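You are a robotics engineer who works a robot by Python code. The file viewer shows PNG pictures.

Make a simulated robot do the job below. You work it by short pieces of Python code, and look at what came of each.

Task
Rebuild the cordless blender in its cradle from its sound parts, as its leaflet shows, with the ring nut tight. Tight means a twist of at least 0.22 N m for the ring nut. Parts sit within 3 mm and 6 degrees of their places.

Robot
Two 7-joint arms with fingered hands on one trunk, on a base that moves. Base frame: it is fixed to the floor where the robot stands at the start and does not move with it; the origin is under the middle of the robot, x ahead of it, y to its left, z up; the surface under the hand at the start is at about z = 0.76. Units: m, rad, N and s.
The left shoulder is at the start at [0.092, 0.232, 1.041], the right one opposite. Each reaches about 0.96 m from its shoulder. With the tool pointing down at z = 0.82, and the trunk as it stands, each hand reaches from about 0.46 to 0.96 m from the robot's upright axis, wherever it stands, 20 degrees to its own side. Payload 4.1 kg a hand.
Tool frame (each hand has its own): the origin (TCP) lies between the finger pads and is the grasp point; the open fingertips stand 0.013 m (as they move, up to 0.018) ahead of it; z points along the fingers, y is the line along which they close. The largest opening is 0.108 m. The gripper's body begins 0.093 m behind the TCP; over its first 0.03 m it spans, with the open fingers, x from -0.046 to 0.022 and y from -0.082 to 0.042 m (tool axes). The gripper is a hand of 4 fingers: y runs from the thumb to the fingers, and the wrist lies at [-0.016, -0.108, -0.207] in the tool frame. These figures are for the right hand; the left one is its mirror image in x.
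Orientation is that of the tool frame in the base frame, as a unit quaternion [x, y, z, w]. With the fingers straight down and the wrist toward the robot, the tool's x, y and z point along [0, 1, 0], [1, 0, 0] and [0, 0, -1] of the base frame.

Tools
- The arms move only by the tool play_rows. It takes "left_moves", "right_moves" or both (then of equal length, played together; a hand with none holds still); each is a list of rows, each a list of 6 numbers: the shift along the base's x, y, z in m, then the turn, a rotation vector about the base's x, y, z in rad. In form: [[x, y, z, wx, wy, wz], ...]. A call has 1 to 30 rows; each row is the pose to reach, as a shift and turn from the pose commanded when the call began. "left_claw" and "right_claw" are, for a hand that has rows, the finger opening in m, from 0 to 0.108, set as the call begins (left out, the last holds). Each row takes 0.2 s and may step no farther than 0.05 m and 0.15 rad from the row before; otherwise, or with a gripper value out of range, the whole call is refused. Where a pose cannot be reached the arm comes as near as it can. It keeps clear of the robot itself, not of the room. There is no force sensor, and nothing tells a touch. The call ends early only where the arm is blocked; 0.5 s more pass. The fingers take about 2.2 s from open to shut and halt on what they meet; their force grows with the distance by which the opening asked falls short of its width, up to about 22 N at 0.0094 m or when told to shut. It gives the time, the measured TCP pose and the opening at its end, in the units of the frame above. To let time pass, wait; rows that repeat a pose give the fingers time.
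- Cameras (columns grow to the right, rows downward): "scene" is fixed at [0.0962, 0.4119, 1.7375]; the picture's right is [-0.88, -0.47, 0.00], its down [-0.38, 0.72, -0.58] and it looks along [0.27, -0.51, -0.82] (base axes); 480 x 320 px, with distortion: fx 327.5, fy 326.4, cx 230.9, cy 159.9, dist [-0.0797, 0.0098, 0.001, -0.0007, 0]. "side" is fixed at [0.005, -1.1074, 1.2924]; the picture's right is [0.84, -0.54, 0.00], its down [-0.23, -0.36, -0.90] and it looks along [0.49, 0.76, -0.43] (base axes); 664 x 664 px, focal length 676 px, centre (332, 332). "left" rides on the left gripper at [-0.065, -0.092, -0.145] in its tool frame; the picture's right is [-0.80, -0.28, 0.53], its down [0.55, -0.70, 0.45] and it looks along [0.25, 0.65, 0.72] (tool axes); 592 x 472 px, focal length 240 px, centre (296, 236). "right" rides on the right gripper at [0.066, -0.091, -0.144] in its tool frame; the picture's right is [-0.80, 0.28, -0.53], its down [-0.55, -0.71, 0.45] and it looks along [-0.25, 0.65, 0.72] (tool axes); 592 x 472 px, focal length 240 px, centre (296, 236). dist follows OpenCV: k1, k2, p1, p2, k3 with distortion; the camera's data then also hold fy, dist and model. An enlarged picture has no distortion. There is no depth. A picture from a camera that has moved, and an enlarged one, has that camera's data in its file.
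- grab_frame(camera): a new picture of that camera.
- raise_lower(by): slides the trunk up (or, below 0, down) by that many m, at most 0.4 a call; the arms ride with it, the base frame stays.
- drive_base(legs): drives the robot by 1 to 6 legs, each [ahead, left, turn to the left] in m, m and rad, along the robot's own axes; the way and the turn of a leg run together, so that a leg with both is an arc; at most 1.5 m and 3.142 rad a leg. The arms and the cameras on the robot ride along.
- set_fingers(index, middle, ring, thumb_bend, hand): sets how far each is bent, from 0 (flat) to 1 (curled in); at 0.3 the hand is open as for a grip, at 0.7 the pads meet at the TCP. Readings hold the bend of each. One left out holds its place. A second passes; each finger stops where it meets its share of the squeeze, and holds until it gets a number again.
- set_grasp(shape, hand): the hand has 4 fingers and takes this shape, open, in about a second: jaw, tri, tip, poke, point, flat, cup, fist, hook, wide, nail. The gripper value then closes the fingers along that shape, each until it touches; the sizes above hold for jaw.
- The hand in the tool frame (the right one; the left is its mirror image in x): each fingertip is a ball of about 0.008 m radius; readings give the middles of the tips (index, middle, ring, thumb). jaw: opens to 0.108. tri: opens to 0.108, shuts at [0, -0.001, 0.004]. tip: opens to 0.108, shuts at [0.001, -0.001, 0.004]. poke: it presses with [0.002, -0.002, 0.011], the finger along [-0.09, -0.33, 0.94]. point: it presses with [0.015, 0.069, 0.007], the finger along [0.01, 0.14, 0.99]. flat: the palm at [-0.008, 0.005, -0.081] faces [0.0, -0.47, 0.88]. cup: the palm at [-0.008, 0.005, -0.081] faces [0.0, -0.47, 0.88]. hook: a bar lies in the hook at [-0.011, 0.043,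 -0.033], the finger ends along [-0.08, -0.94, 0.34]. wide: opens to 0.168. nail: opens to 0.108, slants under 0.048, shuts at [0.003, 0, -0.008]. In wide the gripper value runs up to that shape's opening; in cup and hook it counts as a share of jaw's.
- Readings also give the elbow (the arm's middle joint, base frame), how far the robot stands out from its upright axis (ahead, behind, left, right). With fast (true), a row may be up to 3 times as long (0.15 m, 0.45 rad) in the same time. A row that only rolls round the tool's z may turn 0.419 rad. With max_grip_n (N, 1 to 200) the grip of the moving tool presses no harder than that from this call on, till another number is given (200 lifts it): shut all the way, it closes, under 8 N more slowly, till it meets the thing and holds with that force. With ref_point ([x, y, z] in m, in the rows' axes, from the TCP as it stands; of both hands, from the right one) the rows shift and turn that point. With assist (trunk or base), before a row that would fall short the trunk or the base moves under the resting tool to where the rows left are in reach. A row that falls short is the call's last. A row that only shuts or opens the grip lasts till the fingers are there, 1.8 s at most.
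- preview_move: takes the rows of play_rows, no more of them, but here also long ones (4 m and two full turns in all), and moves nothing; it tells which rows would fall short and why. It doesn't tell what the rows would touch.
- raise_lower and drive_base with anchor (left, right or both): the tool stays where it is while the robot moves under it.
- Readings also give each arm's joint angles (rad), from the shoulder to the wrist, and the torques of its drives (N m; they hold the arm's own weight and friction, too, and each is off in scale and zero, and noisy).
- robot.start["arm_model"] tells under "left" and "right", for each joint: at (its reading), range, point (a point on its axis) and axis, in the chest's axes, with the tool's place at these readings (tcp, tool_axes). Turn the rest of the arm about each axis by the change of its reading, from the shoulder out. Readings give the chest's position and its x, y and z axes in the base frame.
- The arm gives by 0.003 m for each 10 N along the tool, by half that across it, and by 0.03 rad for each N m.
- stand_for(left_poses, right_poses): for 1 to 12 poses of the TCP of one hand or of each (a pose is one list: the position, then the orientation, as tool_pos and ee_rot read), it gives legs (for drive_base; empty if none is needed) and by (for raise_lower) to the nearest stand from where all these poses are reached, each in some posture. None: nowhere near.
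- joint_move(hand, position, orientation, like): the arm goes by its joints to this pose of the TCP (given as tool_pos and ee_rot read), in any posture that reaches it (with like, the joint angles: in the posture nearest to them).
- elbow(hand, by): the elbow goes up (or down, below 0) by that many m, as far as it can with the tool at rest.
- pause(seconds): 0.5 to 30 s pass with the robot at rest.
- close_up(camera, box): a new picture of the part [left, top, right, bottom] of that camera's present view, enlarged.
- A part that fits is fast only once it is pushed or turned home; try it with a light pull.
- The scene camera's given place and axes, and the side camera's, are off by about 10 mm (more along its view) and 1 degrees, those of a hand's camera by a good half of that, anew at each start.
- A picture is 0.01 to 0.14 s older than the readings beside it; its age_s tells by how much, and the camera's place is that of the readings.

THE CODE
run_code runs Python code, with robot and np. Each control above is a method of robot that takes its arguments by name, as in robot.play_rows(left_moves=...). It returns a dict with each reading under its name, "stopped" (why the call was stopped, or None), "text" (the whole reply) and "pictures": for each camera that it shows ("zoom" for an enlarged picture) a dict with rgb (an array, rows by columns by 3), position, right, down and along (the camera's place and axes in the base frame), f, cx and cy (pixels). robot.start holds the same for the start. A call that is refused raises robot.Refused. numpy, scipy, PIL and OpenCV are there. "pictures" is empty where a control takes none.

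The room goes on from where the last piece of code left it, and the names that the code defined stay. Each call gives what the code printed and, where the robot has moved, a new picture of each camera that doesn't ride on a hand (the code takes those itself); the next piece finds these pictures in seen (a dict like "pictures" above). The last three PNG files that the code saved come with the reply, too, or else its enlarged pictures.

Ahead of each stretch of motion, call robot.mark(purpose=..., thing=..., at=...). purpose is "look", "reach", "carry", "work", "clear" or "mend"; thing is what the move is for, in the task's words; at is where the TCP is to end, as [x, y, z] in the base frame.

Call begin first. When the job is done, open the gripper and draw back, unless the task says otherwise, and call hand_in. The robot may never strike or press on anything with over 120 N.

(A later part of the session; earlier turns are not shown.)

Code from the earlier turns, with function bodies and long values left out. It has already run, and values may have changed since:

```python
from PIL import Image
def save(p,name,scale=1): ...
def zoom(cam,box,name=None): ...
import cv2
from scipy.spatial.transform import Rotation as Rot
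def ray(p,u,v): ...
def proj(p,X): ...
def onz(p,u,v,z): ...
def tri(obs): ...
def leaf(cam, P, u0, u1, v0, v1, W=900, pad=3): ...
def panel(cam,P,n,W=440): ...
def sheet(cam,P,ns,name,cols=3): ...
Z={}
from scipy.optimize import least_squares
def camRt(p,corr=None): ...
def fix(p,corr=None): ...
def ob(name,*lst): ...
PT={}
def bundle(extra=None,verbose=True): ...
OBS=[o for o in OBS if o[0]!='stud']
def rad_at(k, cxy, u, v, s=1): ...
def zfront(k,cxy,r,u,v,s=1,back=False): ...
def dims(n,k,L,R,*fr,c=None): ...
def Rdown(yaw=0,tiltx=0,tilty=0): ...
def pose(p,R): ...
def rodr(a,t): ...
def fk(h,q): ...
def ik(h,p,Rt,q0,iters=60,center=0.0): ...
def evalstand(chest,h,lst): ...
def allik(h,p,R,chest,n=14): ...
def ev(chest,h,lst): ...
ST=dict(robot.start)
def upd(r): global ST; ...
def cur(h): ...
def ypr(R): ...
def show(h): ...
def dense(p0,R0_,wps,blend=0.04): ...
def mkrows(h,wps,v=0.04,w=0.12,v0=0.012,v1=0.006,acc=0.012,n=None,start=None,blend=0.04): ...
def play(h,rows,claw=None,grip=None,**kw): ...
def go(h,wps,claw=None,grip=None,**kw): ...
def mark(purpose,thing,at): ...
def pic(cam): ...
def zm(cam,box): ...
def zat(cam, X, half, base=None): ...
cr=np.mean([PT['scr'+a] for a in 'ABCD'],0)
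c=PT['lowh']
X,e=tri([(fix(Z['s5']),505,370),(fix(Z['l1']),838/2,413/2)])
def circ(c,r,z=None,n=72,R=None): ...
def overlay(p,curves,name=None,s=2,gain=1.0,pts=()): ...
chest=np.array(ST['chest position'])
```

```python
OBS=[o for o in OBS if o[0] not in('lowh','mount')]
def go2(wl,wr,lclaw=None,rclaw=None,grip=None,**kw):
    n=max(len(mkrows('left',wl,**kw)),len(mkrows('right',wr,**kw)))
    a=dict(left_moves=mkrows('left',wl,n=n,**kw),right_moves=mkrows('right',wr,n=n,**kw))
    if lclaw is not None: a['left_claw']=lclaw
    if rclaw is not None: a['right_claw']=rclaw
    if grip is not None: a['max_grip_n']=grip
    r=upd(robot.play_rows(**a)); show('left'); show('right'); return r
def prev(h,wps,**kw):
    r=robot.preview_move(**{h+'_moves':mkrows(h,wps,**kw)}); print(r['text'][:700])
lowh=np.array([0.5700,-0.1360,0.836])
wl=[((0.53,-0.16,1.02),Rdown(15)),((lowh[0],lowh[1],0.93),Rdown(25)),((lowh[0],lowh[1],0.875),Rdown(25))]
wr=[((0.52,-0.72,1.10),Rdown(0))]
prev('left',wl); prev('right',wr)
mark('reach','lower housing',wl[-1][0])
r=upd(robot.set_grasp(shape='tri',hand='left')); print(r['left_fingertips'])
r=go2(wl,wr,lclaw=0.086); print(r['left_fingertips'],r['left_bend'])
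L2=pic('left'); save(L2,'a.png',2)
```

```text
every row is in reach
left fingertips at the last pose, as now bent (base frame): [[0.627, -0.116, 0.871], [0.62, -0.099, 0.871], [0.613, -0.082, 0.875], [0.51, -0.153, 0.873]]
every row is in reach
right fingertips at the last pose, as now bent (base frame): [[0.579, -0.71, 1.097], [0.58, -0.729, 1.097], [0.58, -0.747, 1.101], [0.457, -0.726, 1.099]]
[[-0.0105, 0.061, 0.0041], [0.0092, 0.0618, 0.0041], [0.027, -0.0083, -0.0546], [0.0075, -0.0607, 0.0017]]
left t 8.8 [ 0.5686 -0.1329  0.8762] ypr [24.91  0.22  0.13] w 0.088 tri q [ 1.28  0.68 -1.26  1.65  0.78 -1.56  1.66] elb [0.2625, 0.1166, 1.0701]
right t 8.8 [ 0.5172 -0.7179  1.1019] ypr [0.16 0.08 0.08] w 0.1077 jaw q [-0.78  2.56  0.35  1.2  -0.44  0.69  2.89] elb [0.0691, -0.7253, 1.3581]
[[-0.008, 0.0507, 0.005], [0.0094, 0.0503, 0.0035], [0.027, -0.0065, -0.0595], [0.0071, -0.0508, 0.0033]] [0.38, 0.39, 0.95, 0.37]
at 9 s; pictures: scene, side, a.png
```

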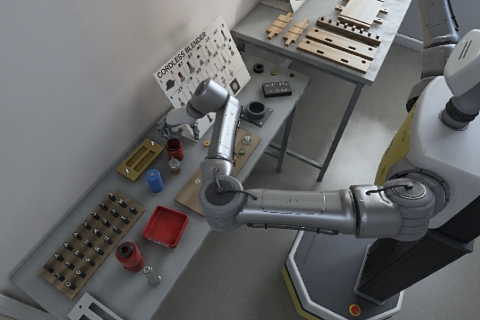

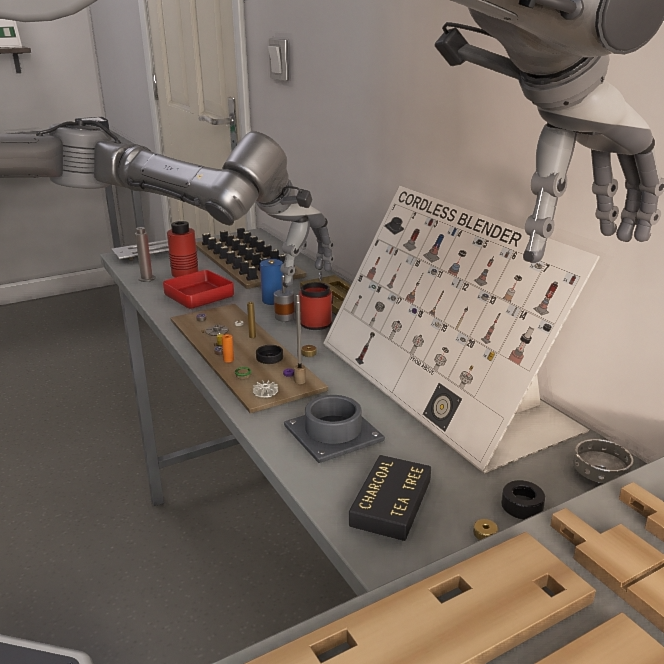

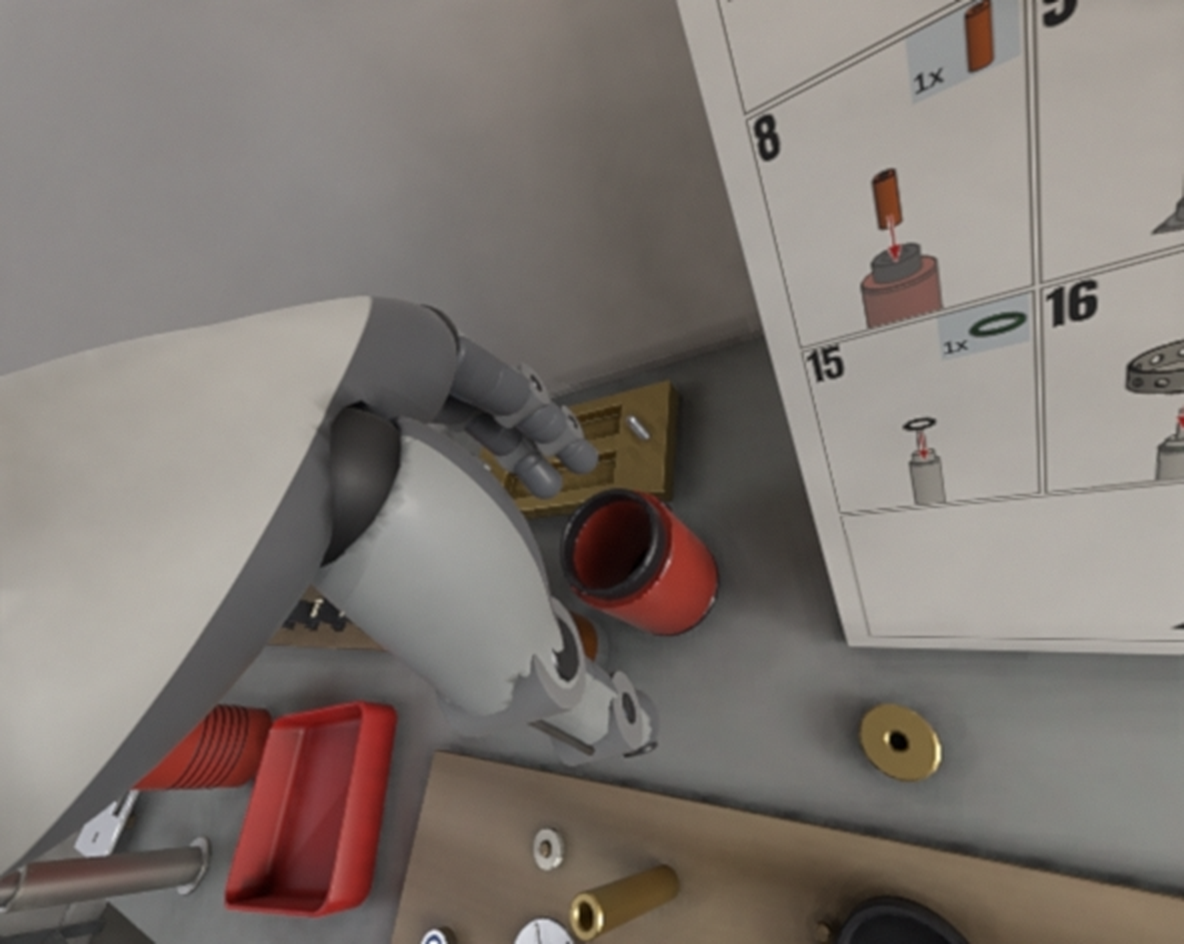

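```python
print(r['text'])
p=zm('side',[245,245,355,355]); overlay(p,[circ(lowh,.026),circ(lowh,.03,.826),circ(lowh,.03,.764)],'a.png',s=1.5,gain=1.3)
Z['l5']=zm('left',[260,210,400,330]); overlay(Z['l5'],[circ(lowh,.026),circ(lowh,.03,.826),circ(lowh,.03,.764)],'b.png',gain=1.3)
p=zm('scene',[115,125,205,200]); overlay(p,[circ(lowh,.026),circ(lowh,.03,.826),circ(lowh,.03,.764)],'c.png',gain=1.3)
```

```text
t: 8.8
left_tool_pos: [0.5686, -0.1329, 0.8762]
left_ee_rot: [0.538, 0.843, -0.001, -0.002]
left_width: 0.088
left_shape: tri
left_bend: [0.38, 0.39, 0.95, 0.37]
left_fingertips: [[-0.008, 0.0507, 0.005], [0.0094, 0.0503, 0.0035], [0.027, -0.0065, -0.0595], [0.0071, -0.0508, 0.0033]]
left_joint angles: [1.279, 0.684, -1.258, 1.651, 0.777, -1.562, 1.665]
left_joint torques: [34.33, 9.65, 6.6, 1.66, -1.98, 0.53, -0.57]
left_elbow: [0.2625, 0.1166, 1.0701]
right_tool_pos: [0.5172, -0.7179, 1.1019]
right_ee_rot: [0.706, 0.708, 0.0, -0.001]
right_width: 0.1077
right_shape: jaw
right_bend: [0.3, 0.3, 0.3, 0.3]
right_fingertips: [[0.0093, 0.0607, 0.0041], [-0.0099, 0.0618, 0.0034], [-0.028, 0.062, -0.0006], [-0.0076, -0.0604, 0.0014]]
right_joint angles: [-0.784, 2.555, 0.351, 1.196, -0.443, 0.691, 2.889]
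right_joint torques: [19.16, 5.77, 5.87, -7.76, 1.33, -0.72, -0.01]
right_elbow: [0.0691, -0.7253, 1.3581]
left joints allow a turn about the tool's z of: [2.443, -1.571]
right joints allow a turn about the tool's z of: [0.0, -0.698]
trunk travel left (down, up): [-0.622, 0.318]
robot x, y, heading: [-0.1789, -0.2554, 0.0]
stands out: [0.821, 0.289, 0.438, 0.589]
chest position: [-0.1769, -0.2594, 1.1149]
chest axes: [[1.0, 0.0021, -0.0043], [-0.0021, 1.0, 0.001], [0.0043, -0.0009, 1.0]]
at 9 s; pictures: a.png, b.png, c.png
```

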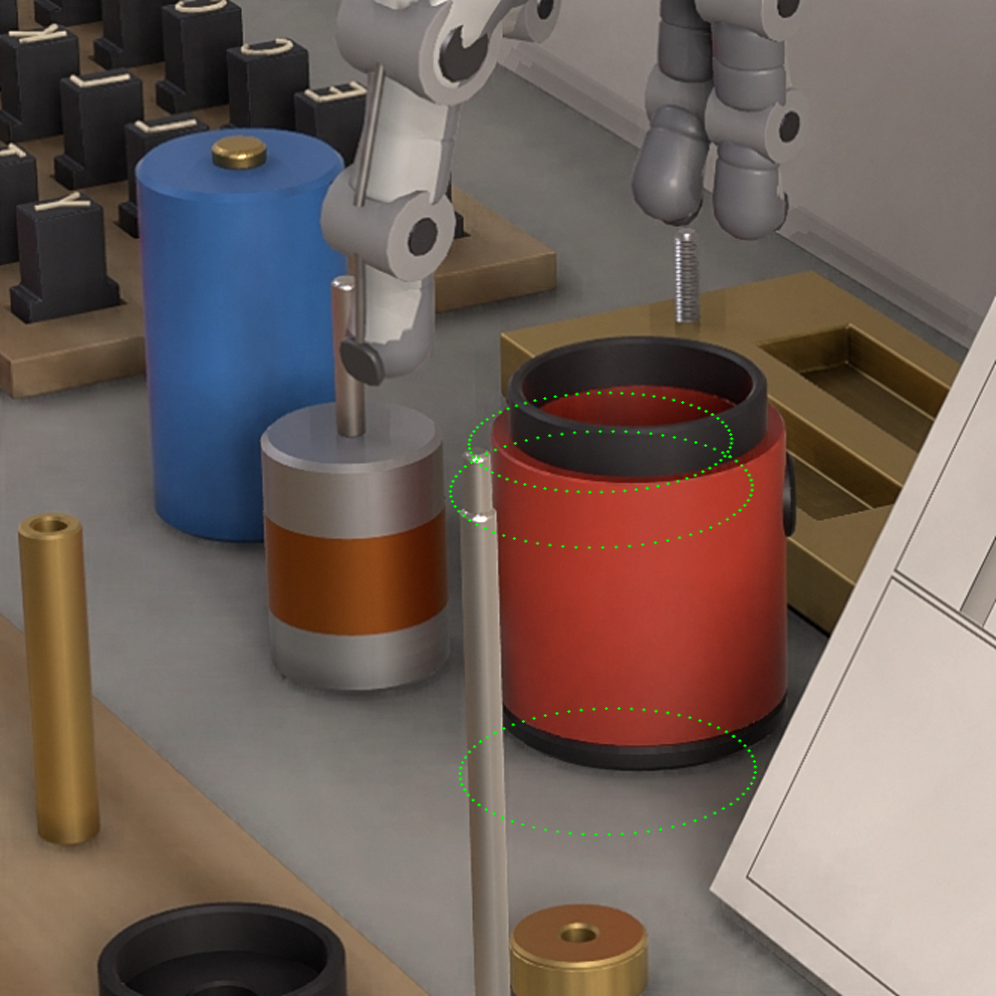

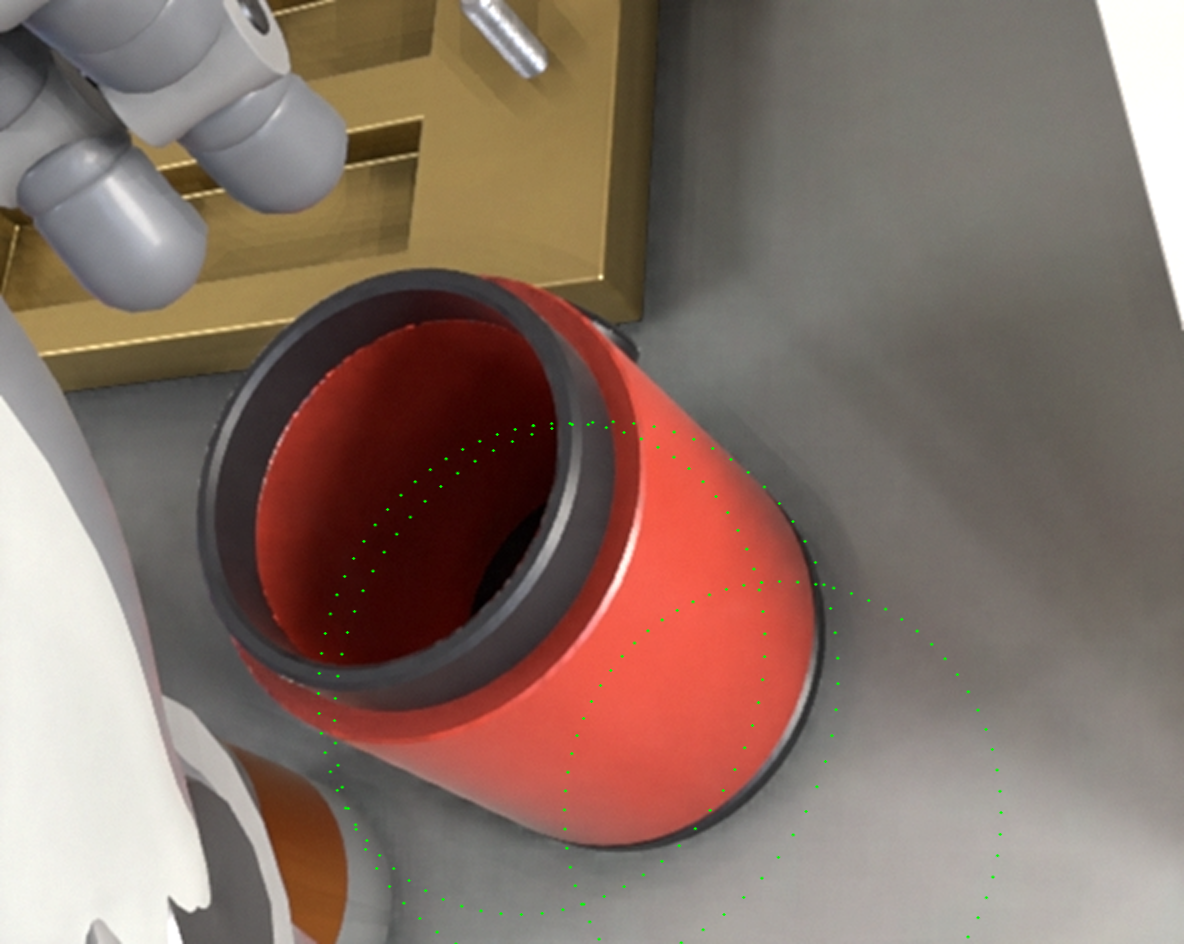

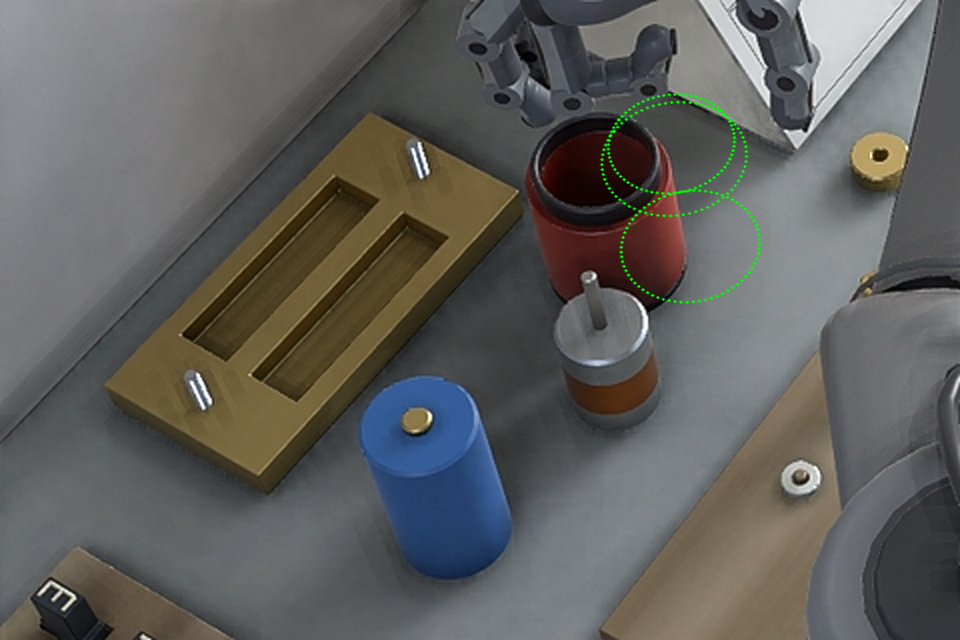

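```python
from scipy.ndimage import map_coordinates, gaussian_filter
def axR(a,b): return Rot.from_rotvec([-b,a,0]).as_matrix()   # axis leans by a toward x, b toward y
def model_pts(model,x,campos,n=48):
    # returns points and tangents; model items: ('r',r,z,arc) or ('c',r,z0,z1)
    c=x[:3]; R=axR(x[3],x[4]); loc=R.T@(campos-c); az=np.arctan2(loc[1],loc[0]); D=np.hypot(loc[0],loc[1]); P=[];T=[]
    for it in model:
        r=it[1]; half=np.arccos(min(r/D,1))
        if it[0]=='r':
            if it[3]=='all': a=az+np.linspace(0,2*np.pi,n,endpoint=False)
            elif it[3]=='front': a=az+np.linspace(-half,half,n//2)*.92
            elif it[3]=='back': a=az+np.pi+np.linspace(-1,1,n//2)*(np.pi-half)*.92
            else: a=az+np.radians(np.linspace(it[3][0],it[3][1],n//3))
            P.append(np.stack([r*np.cos(a),r*np.sin(a),0*a+it[2]],1)); T.append(np.stack([-np.sin(a),np.cos(a),0*a],1))
        else:
            m=int(np.clip(abs(it[3]-it[2])/0.0012,6,30)); z=np.linspace(it[2],it[3],m)
            for sg in ((-1,1) if len(it)<5 else it[4]):
                a=az+sg*half; P.append(np.stack([0*z+r*np.cos(a),0*z+r*np.sin(a),z],1)); T.append(np.tile([0,0,1.],(m,1)))
    return np.vstack(P)@R.T+c,np.vstack(T)@R.T
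def fitpart(views,x0,sig=(.01,.01,.0005,1e-4,1e-4),search=(14,7,4,3),name=None,gain=1.3,verbose=True,thr=2.0):
    # views: list of (picture, model)
    x0=np.r_[x0,np.zeros(5-len(x0))].astype(float); x=x0.copy(); sig=np.array(sig)
    Q=[fix(p) for p,m in views]; G=[gaussian_filter(p['rgb'].astype(float),(1,1,0)) for p,m in views]
    for k in search:
        data=[]
        for (p,m),q,g in zip(views,Q,G):
            P,T=model_pts(m,x,q['position']); uv=proj(q,P); t=proj(q,P+T*1e-4)-uv; t/=np.linalg.norm(t,axis=1)[:,None]+1e-12; nrm=np.stack([t[:,1],-t[:,0]],1)
            o=np.arange(-k-1,k+1.01,.5); prof=0
            for dt in (-2,0,2):
                X=uv[:,None]+nrm[:,None]*o[None,:,None]+t[:,None]*dt-.5
                prof=prof+np.stack([map_coordinates(g[...,c_],[X[...,1],X[...,0]],order=1,mode='nearest') for c_ in range(3)],-1)/3
            d=np.linalg.norm(prof[:,2:]-prof[:,:-2],axis=2); oo=o[1:-1]
            j=np.clip((d*np.exp(-.5*(oo/(k*1.0))**2)).argmax(1),1,len(oo)-2); I=np.arange(len(j))
            a,b,c_=d[I,j-1],d[I,j],d[I,j+1]; off=oo[j]+np.clip(.25*(a-c_)/np.minimum(a-2*b+c_,-1e-6),-.5,.5)
            H,W=g.shape[:2]; ok=(b>thr)&(uv>3).all(1)&(uv<[W-3,H-3]).all(1)
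            data.append((uv+nrm*off[:,None],nrm,ok))
        def res(x,sep=False):
            r=[((proj(q,model_pts(m,x,q['position'])[0])-e)*nr).sum(1)[ok] for (p,m),q,(e,nr,ok) in zip(views,Q,data)]
            return r if sep else np.concatenate(r)
        def full(x):
            r=res(x); sc=max(k/4,1.0)
            return np.r_[np.sign(r)*sc*np.sqrt(np.log1p((r/sc)**2))/3,(x-x0)/sig]
        x=least_squares(full,x,x_scale=np.array([1e-3]*3+[1e-2]*2)).x
    if verbose: print('fit',x[:3],'tilt deg',np.round(np.degrees(x[3:]),2),'med px',[(p['cam'],round(float(np.median(np.abs(r))),2) if len(r) else None,len(r)) for r,(p,m) in zip(res(x,True),views)])
    if name: tile([overlay(p,[model_pts(m,x,q['position'])[0]],s=1.5,gain=gain) for (p,m),q in zip(views,Q)],name)
    return x
def tile(ims,name,H=700):
    ims=[cv2.resize(i,(int(i.shape[1]*H/i.shape[0]),H),interpolation=cv2.INTER_AREA if i.shape[0]>H else cv2.INTER_CUBIC) for i in ims]
    if len(ims)>2:
        rows=[np.hstack(ims[:2]),np.hstack(ims[2:])]; W=max(r.shape[1] for r in rows)
        out=np.vstack([np.pad(r,((0,0),(0,W-r.shape[1]),(0,0))) for r in rows])
    else: out=np.hstack(ims)
    Image.fromarray(out).save(name)
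M_LOW=[('c',.02975,.005,.058),('r',.026,.072,'back'),('r',.02975,0,'front'),('r',.026,.062,'front')]
ps=zm('side',[245,245,355,355]); pc=zm('scene',[125,125,215,185])
g=tri([(fix(ps),638/1.5,381/1.5),(fix(Z['l5']),388/2,477/2)]); print(g)
x=fitpart([(ps,M_LOW),(Z['l5'],M_LOW),(pc,M_LOW)],[g[0][0],g[0][1],.764],sig=(.01,.01,.002,1e-4,1e-4),name='a.png')
for v in [(ps,M_LOW),(Z['l5'],M_LOW),(pc,M_LOW)]: fitpart([v],x,sig=(.01,.01,.00005,1e-4,1e-4))
Z['l6']=zm('left',[200,340,500,472]); save(Z['l6'],'b.png',2)
```

```text
(array([ 0.5902, -0.1187,  0.8389]), [array([ 3.3, -0.4]), array([-1.8,  4.1])])
fit [ 0.594  -0.1148  0.7629] tilt deg [ 0. -0.] med px [('side', 1.25, 118), ('left', 0.38, 132), ('scene', 0.99, 128)]
fit [ 0.5928 -0.1127  0.7629] tilt deg [ 0. -0.] med px [('side', 1.0, 132)]
fit [ 0.5941 -0.1149  0.7629] tilt deg [ 0. -0.] med px [('left', 0.46, 132)]
fit [ 0.591  -0.1116  0.7629] tilt deg [ 0. -0.] med px [('scene', 0.44, 128)]
at 9 s; pictures: a.png, b.png
```

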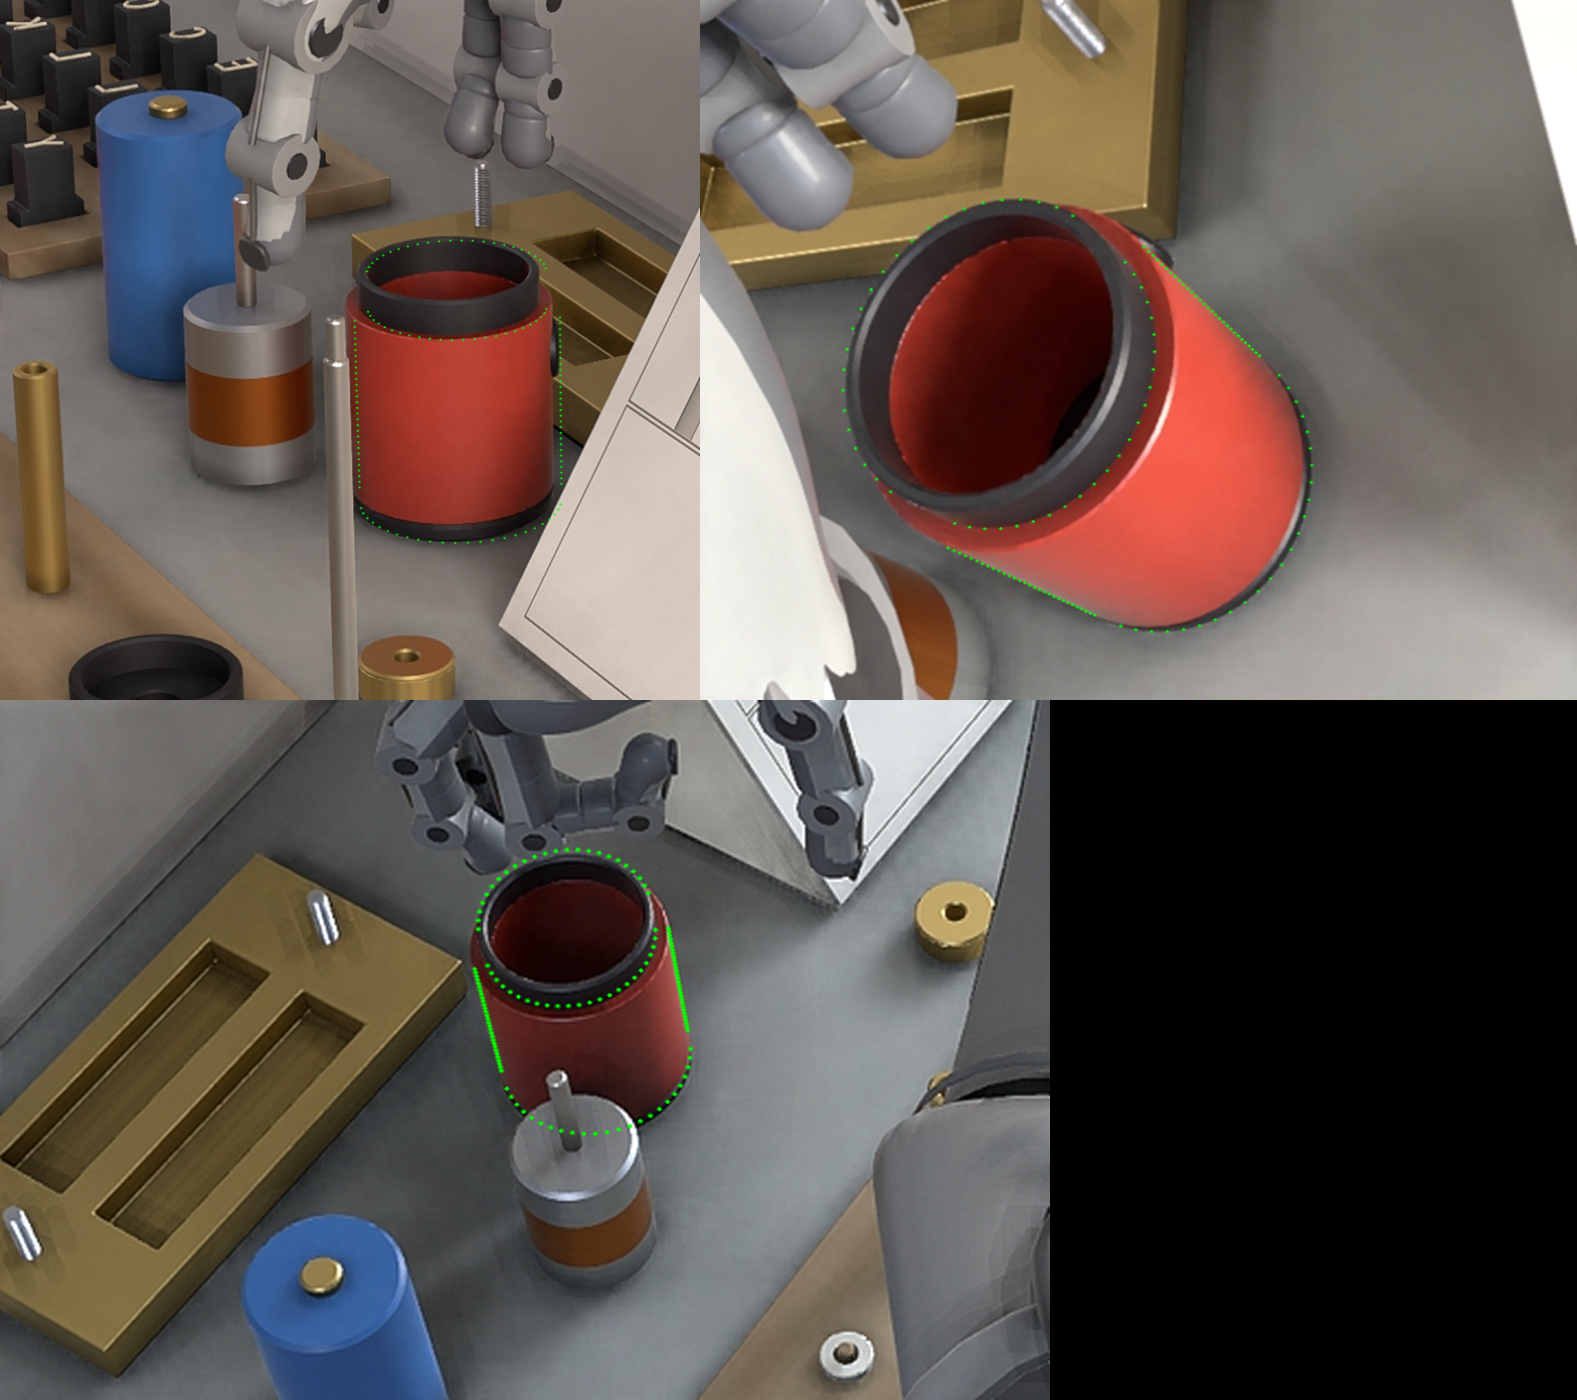

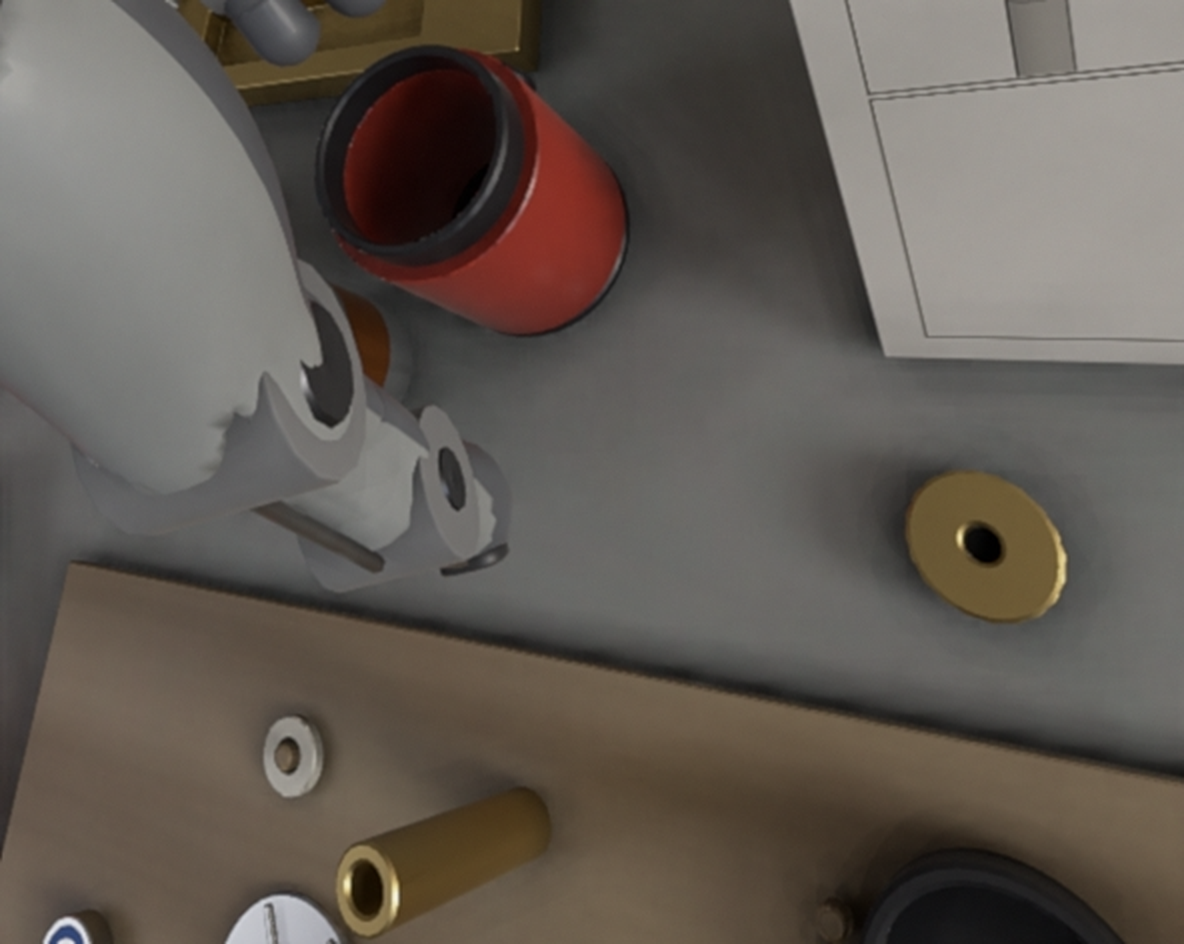

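```python
ob('brass1',('l6',981,543)); ob('wpeg',('l6',286,755)); ob('spacer',('l6',365,888)); ob('bd4',('l6',70,563))
ob('mould2',('l5',603,279),('l1',606,326),('c5',519,191))
p_,R_=cur('left'); ft=np.array(ST['left_fingertips'])@R_.T+p_
print('tips predicted',proj(fix(Z['l5']),ft)*2)
s=bundle()
print('tips predicted',proj(fix(Z['l5']),ft)*2)
for n in ['batt','motor','bearA','bearB','coup','fan','shaft','bd1']: print(n,PT[n])
cr=np.mean([PT['scr'+a] for a in 'ABCD'],0); print(cr)
x=fitpart([(ps,M_LOW),(Z['l5'],M_LOW),(pc,M_LOW)],x,sig=(.01,.01,.002,1e-4,1e-4))
for v in [(ps,M_LOW),(Z['l5'],M_LOW),(pc,M_LOW)]: fitpart([v],x,sig=(.01,.01,.00005,1e-4,1e-4))
def tipcurves(p,h,r=.008):
    p_,R_=cur(h); ft=np.array(ST[h+'_fingertips'])@R_.T+p_; q=fix(p); out=[]
    for c in ft:
        d=c-q['position']; d/=np.linalg.norm(d); a=np.cross(d,[0,0,1.]); a/=np.linalg.norm(a)
        out.append((circ(c,r,n=30,R=np.array([a,np.cross(d,a),d]).T),1))
    return out
tile([overlay(Z['l5'],tipcurves(Z['l5'],'left')),overlay(ps,tipcurves(ps,'left')),overlay(Z['l6'],tipcurves(Z['l6'],'left')),overlay(pc,tipcurves(pc,'left'))],'a.png')
```

```text
tips predicted [[ 252.0652  144.6752]
 [ 120.4454  228.1011]
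 [-448.6232  555.9862]
 [ 433.1192 1170.7769]]
side [ 0.0057 -0.0008 -0.0009  0.0013 -0.0102  0.0032]
scene [-0.0029  0.0031 -0.0001 -0.0055  0.0045 -0.0081]
left [-0.006   0.0034  0.0104 -0.0005  0.0132 -0.0023]
right [ 0.0016 -0.0022  0.0028 -0.0087 -0.0049  0.0058]
left0 [ 0.   -0.06  0.09  0.38 -0.    0.09]
left4.5 [ 0.15  0.07  0.08 -0.53  0.29 -0.78]
left8.8 [-0.18  0.01 -0.17  0.1  -0.11  0.5 ]
right0 [-0.03 -0.13 -0.03  0.44 -0.55  0.16]
right4.5 [ 0.05  0.11  0.04 -0.67  0.39 -0.03]
rms 0.36489297075738497
tips predicted [[ 283.5933  148.9518]
 [ 149.1579  233.8551]
 [-417.9116  573.3246]
 [ 484.7055 1203.2676]]
batt [0.5804 0.0338 0.845 ]
motor [ 0.56   -0.0534  0.8451]
bearA [0.4158 0.0102 0.7759]
bearB [ 0.3898 -0.1367  0.7759]
coup [ 0.391  -0.1703  0.8115]
fan [ 0.396  -0.2949  0.7772]
shaft [ 0.4557 -0.2977  0.9141]
bd1 [ 0.4841 -0.3338  0.7669]
[ 0.4293 -0.437   0.769 ]
fit [ 0.5968 -0.1096  0.7608] tilt deg [ 0. -0.] med px [('side', 1.44, 132), ('left', 0.7, 132), ('scene', 0.57, 129)]
fit [ 0.5964 -0.1105  0.7608] tilt deg [ 0. -0.] med px [('side', 0.71, 132)]
fit [ 0.5966 -0.1096  0.7608] tilt deg [ 0. -0.] med px [('left', 0.8, 132)]
fit [ 0.5951 -0.1074  0.7608] tilt deg [ 0. -0.] med px [('scene', 0.42, 128)]
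at 9 s; pictures: a.png
```

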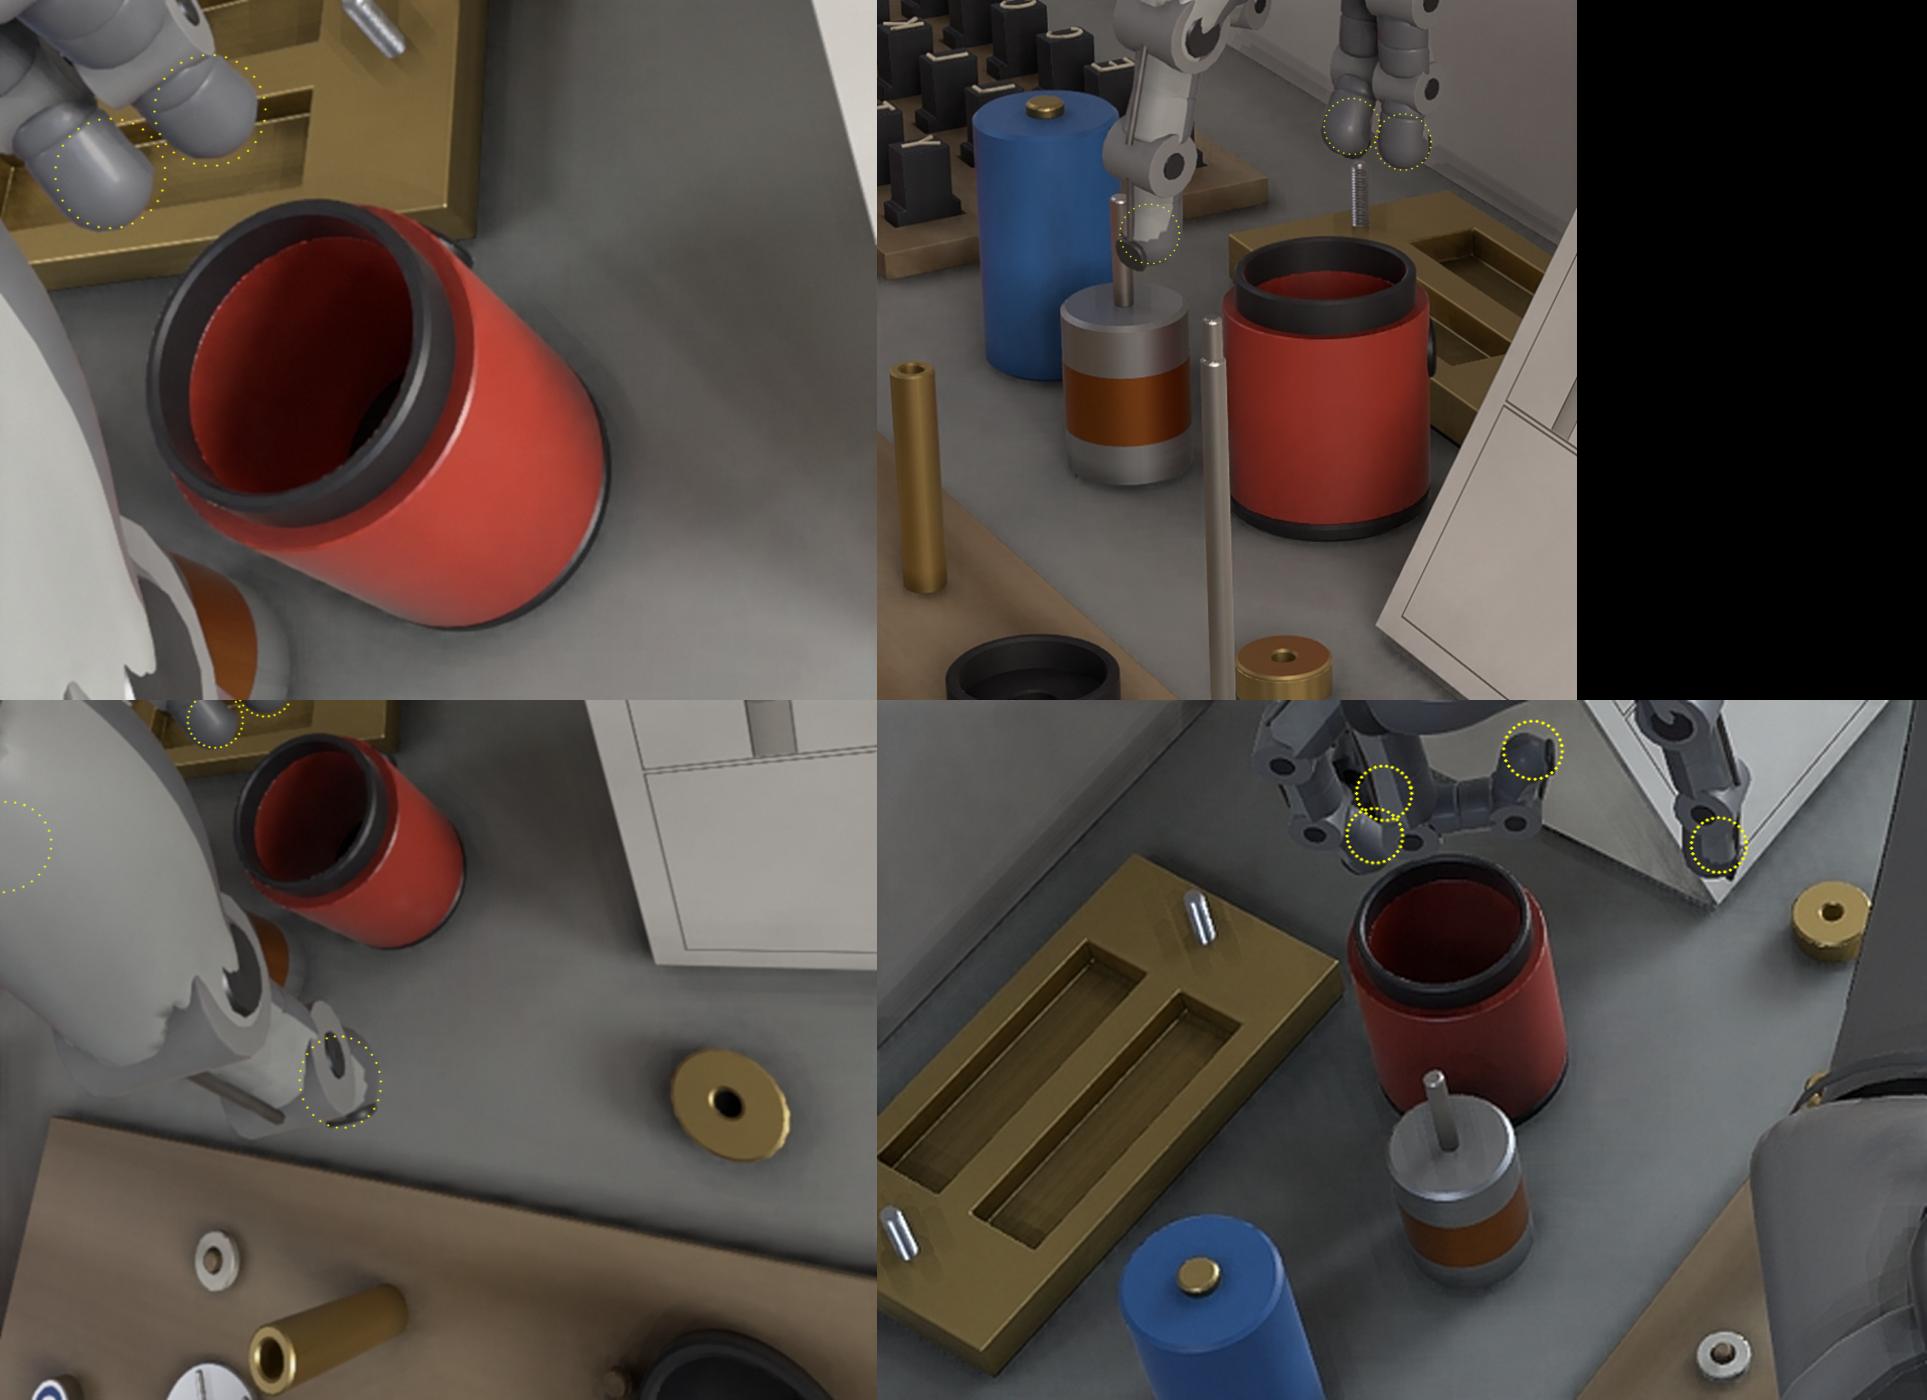

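```python
TZ=0.761
lowh=np.array([0.5964,-0.1097,TZ]); R=Rdown(25)
g=lowh+[0,0,0.060]-0.002*R[:,0]
mark('reach','lower housing',g)
r=go('left',[(g+[0,0,0.04],R,0.02),(g,R)],v=0.025)
print('target',g)
pl=zat('left',lowh+[0,0,.05],.06); ps=zat('side',lowh+[0,0,.05],.07)
x=fitpart([(pl,M_LOW),(ps,M_LOW)],lowh,sig=(.01,.01,.0005,1e-4,1e-4),name='a.png')
def intool(h,X):
    p_,R_=cur(h); return (np.array(X[:3])-p_)@R_
print(intool('left',x))
```

```text
left t 10.3 [ 0.5965 -0.1124  0.8196] ypr [25.01 -0.32 -0.07] w 0.088 tri q [ 1.21  0.65 -1.29  1.5   0.7  -1.42  1.62] elb [0.2586, 0.1109, 1.0431]
target [ 0.5972 -0.1115  0.821 ]
fit [ 0.5965 -0.1089  0.761 ] tilt deg [-0. -0.] med px [('left', 0.63, 116), ('side', 2.04, 127)]
[0.0033 0.0012 0.0586]
at 10 s; pictures: scene, side, a.png
```

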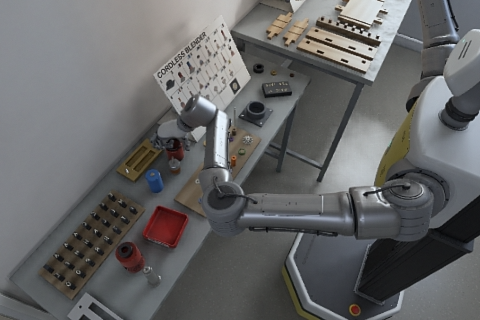

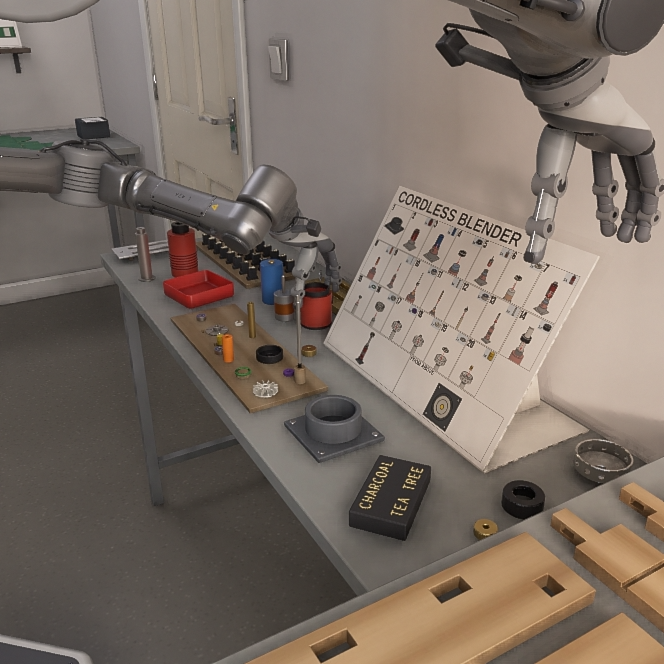

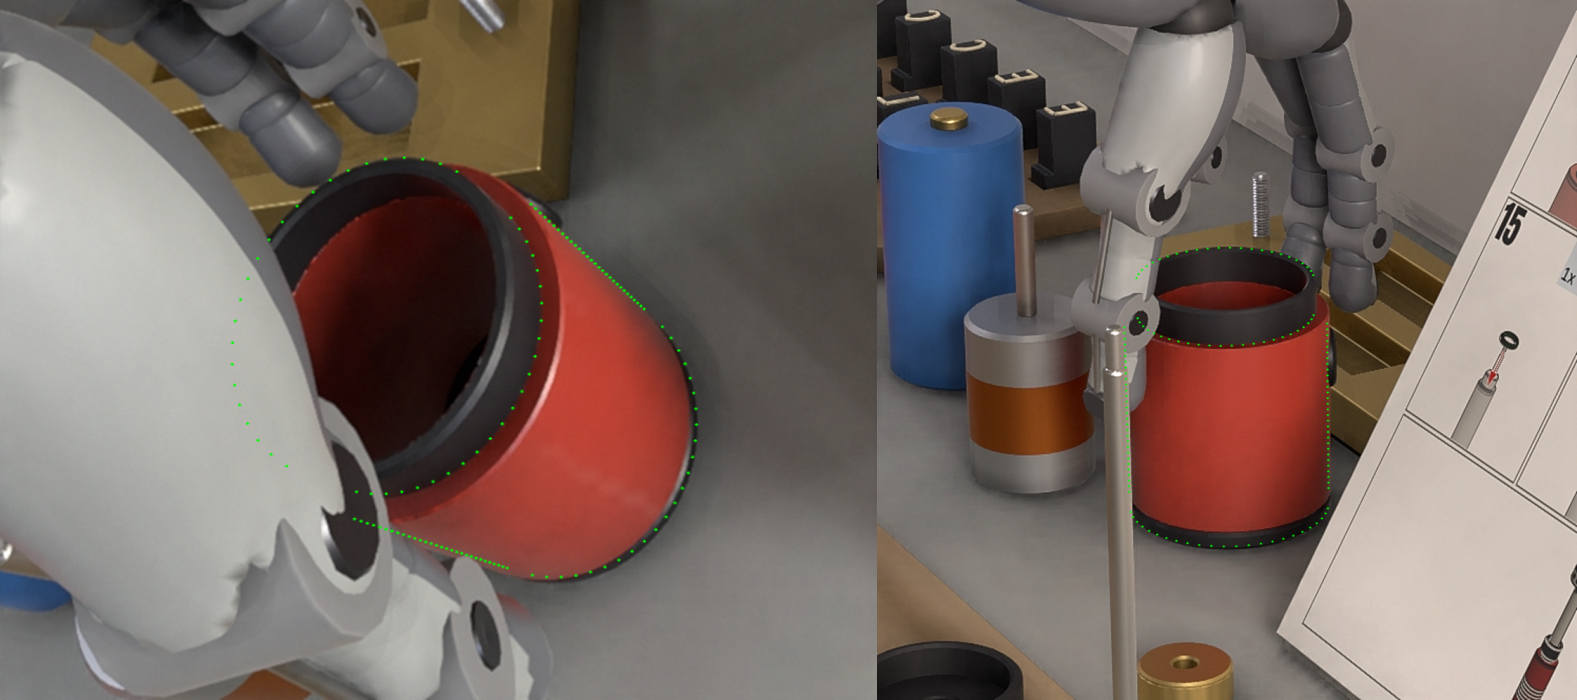

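```python
def shut(h,grip,claw=0.0,n=1):
    r=play(h,[[0]*6]*n,claw=claw,grip=grip); show(h); print(r[h+'_fingertips'],r[h+'_bend']); return r
r=shut('left',15)
pl=zat('left',lowh+[0,0,.05],.06); ps=zat('side',lowh+[0,0,.05],.07)
x=fitpart([(pl,M_LOW),(ps,M_LOW)],x,sig=(.01,.01,.002,.03,.03),name='a.png')
print(intool('left',x))
```

```text
left t 12.2 [ 0.5963 -0.1124  0.8199] ypr [25.01 -0.32 -0.07] w 0.0578 tri q [ 1.21  0.65 -1.29  1.5   0.7  -1.42  1.62] elb [0.2586, 0.1109, 1.0431]
[[-0.0081, 0.0343, 0.0048], [0.009, 0.0343, 0.0053], [0.027, -0.0065, -0.0595], [0.0036, -0.0407, 0.0029]] [0.5, 0.5, 0.95, 0.46]
fit [ 0.5969 -0.1082  0.7604] tilt deg [-0.56 -0.86] med px [('left', 0.57, 117), ('side', 1.43, 127)]
[0.0036 0.0021 0.0595]
at 12 s; pictures: scene, side, a.png
```

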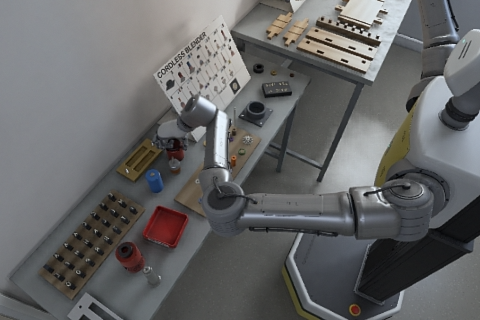

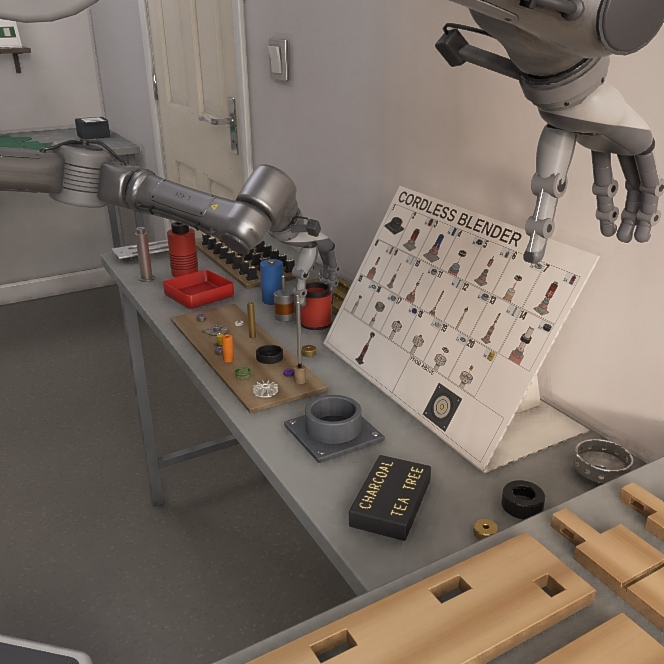

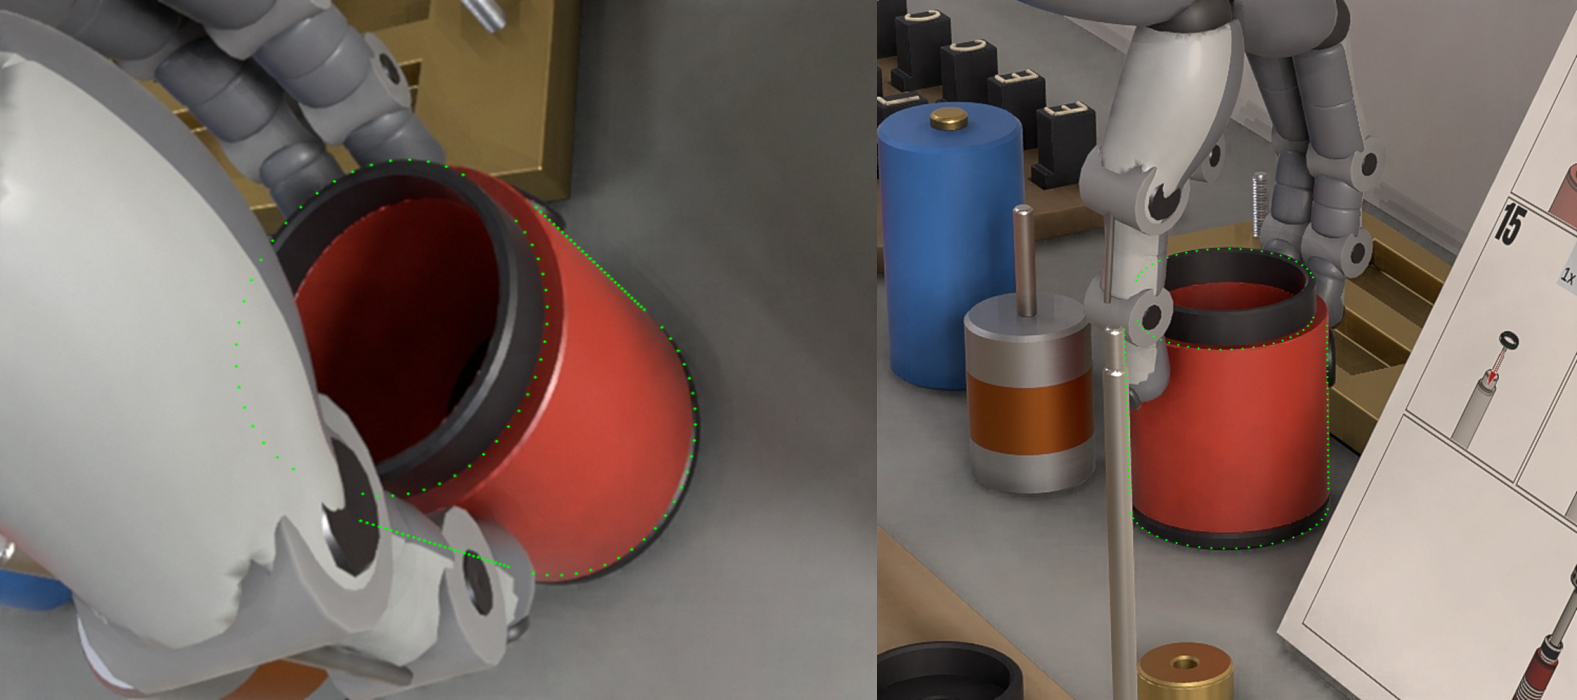

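```python
p_,R_=cur('left'); R=Rdown(-47); off=np.array([0.002,-0.001,0.059])
tgt=np.array([cr[0],cr[1],0.803])-R@off
mark('carry','lower housing',tgt-[0,0,.035])
r=go('left',[(p_+[0,0,.09],R_,.04),((0.53,-0.22,1.0),Rdown(0),.06),((tgt[0]+.01,tgt[1]+.03,1.0),Rdown(-42),.06),(tgt+[0,0,.04],R,.03),(tgt,R)],v=.04)
print(tgt)
X=np.array([cr[0],cr[1],.81])
Z['l7']=pl=zat('left',X,.075); ps=zat('side',X+[0,0,.02],.075); pc=zat('scene',X,.1)
save(pl,'a.png',2); save(ps,'b.png',1.5); save(pc,'c.png',1.5)
```

```text
left t 16.6 [ 0.4296 -0.4398  0.8616] ypr [-46.82   0.23  -0.28] w 0.05 tri q [ 1.34  0.34 -1.3   1.7   0.87 -1.12  0.9 ] elb [0.284, -0.0141, 1.0534]
[ 0.4285 -0.4391  0.862 ]
at 17 s; pictures: scene, side, a.png, b.png, c.png
```

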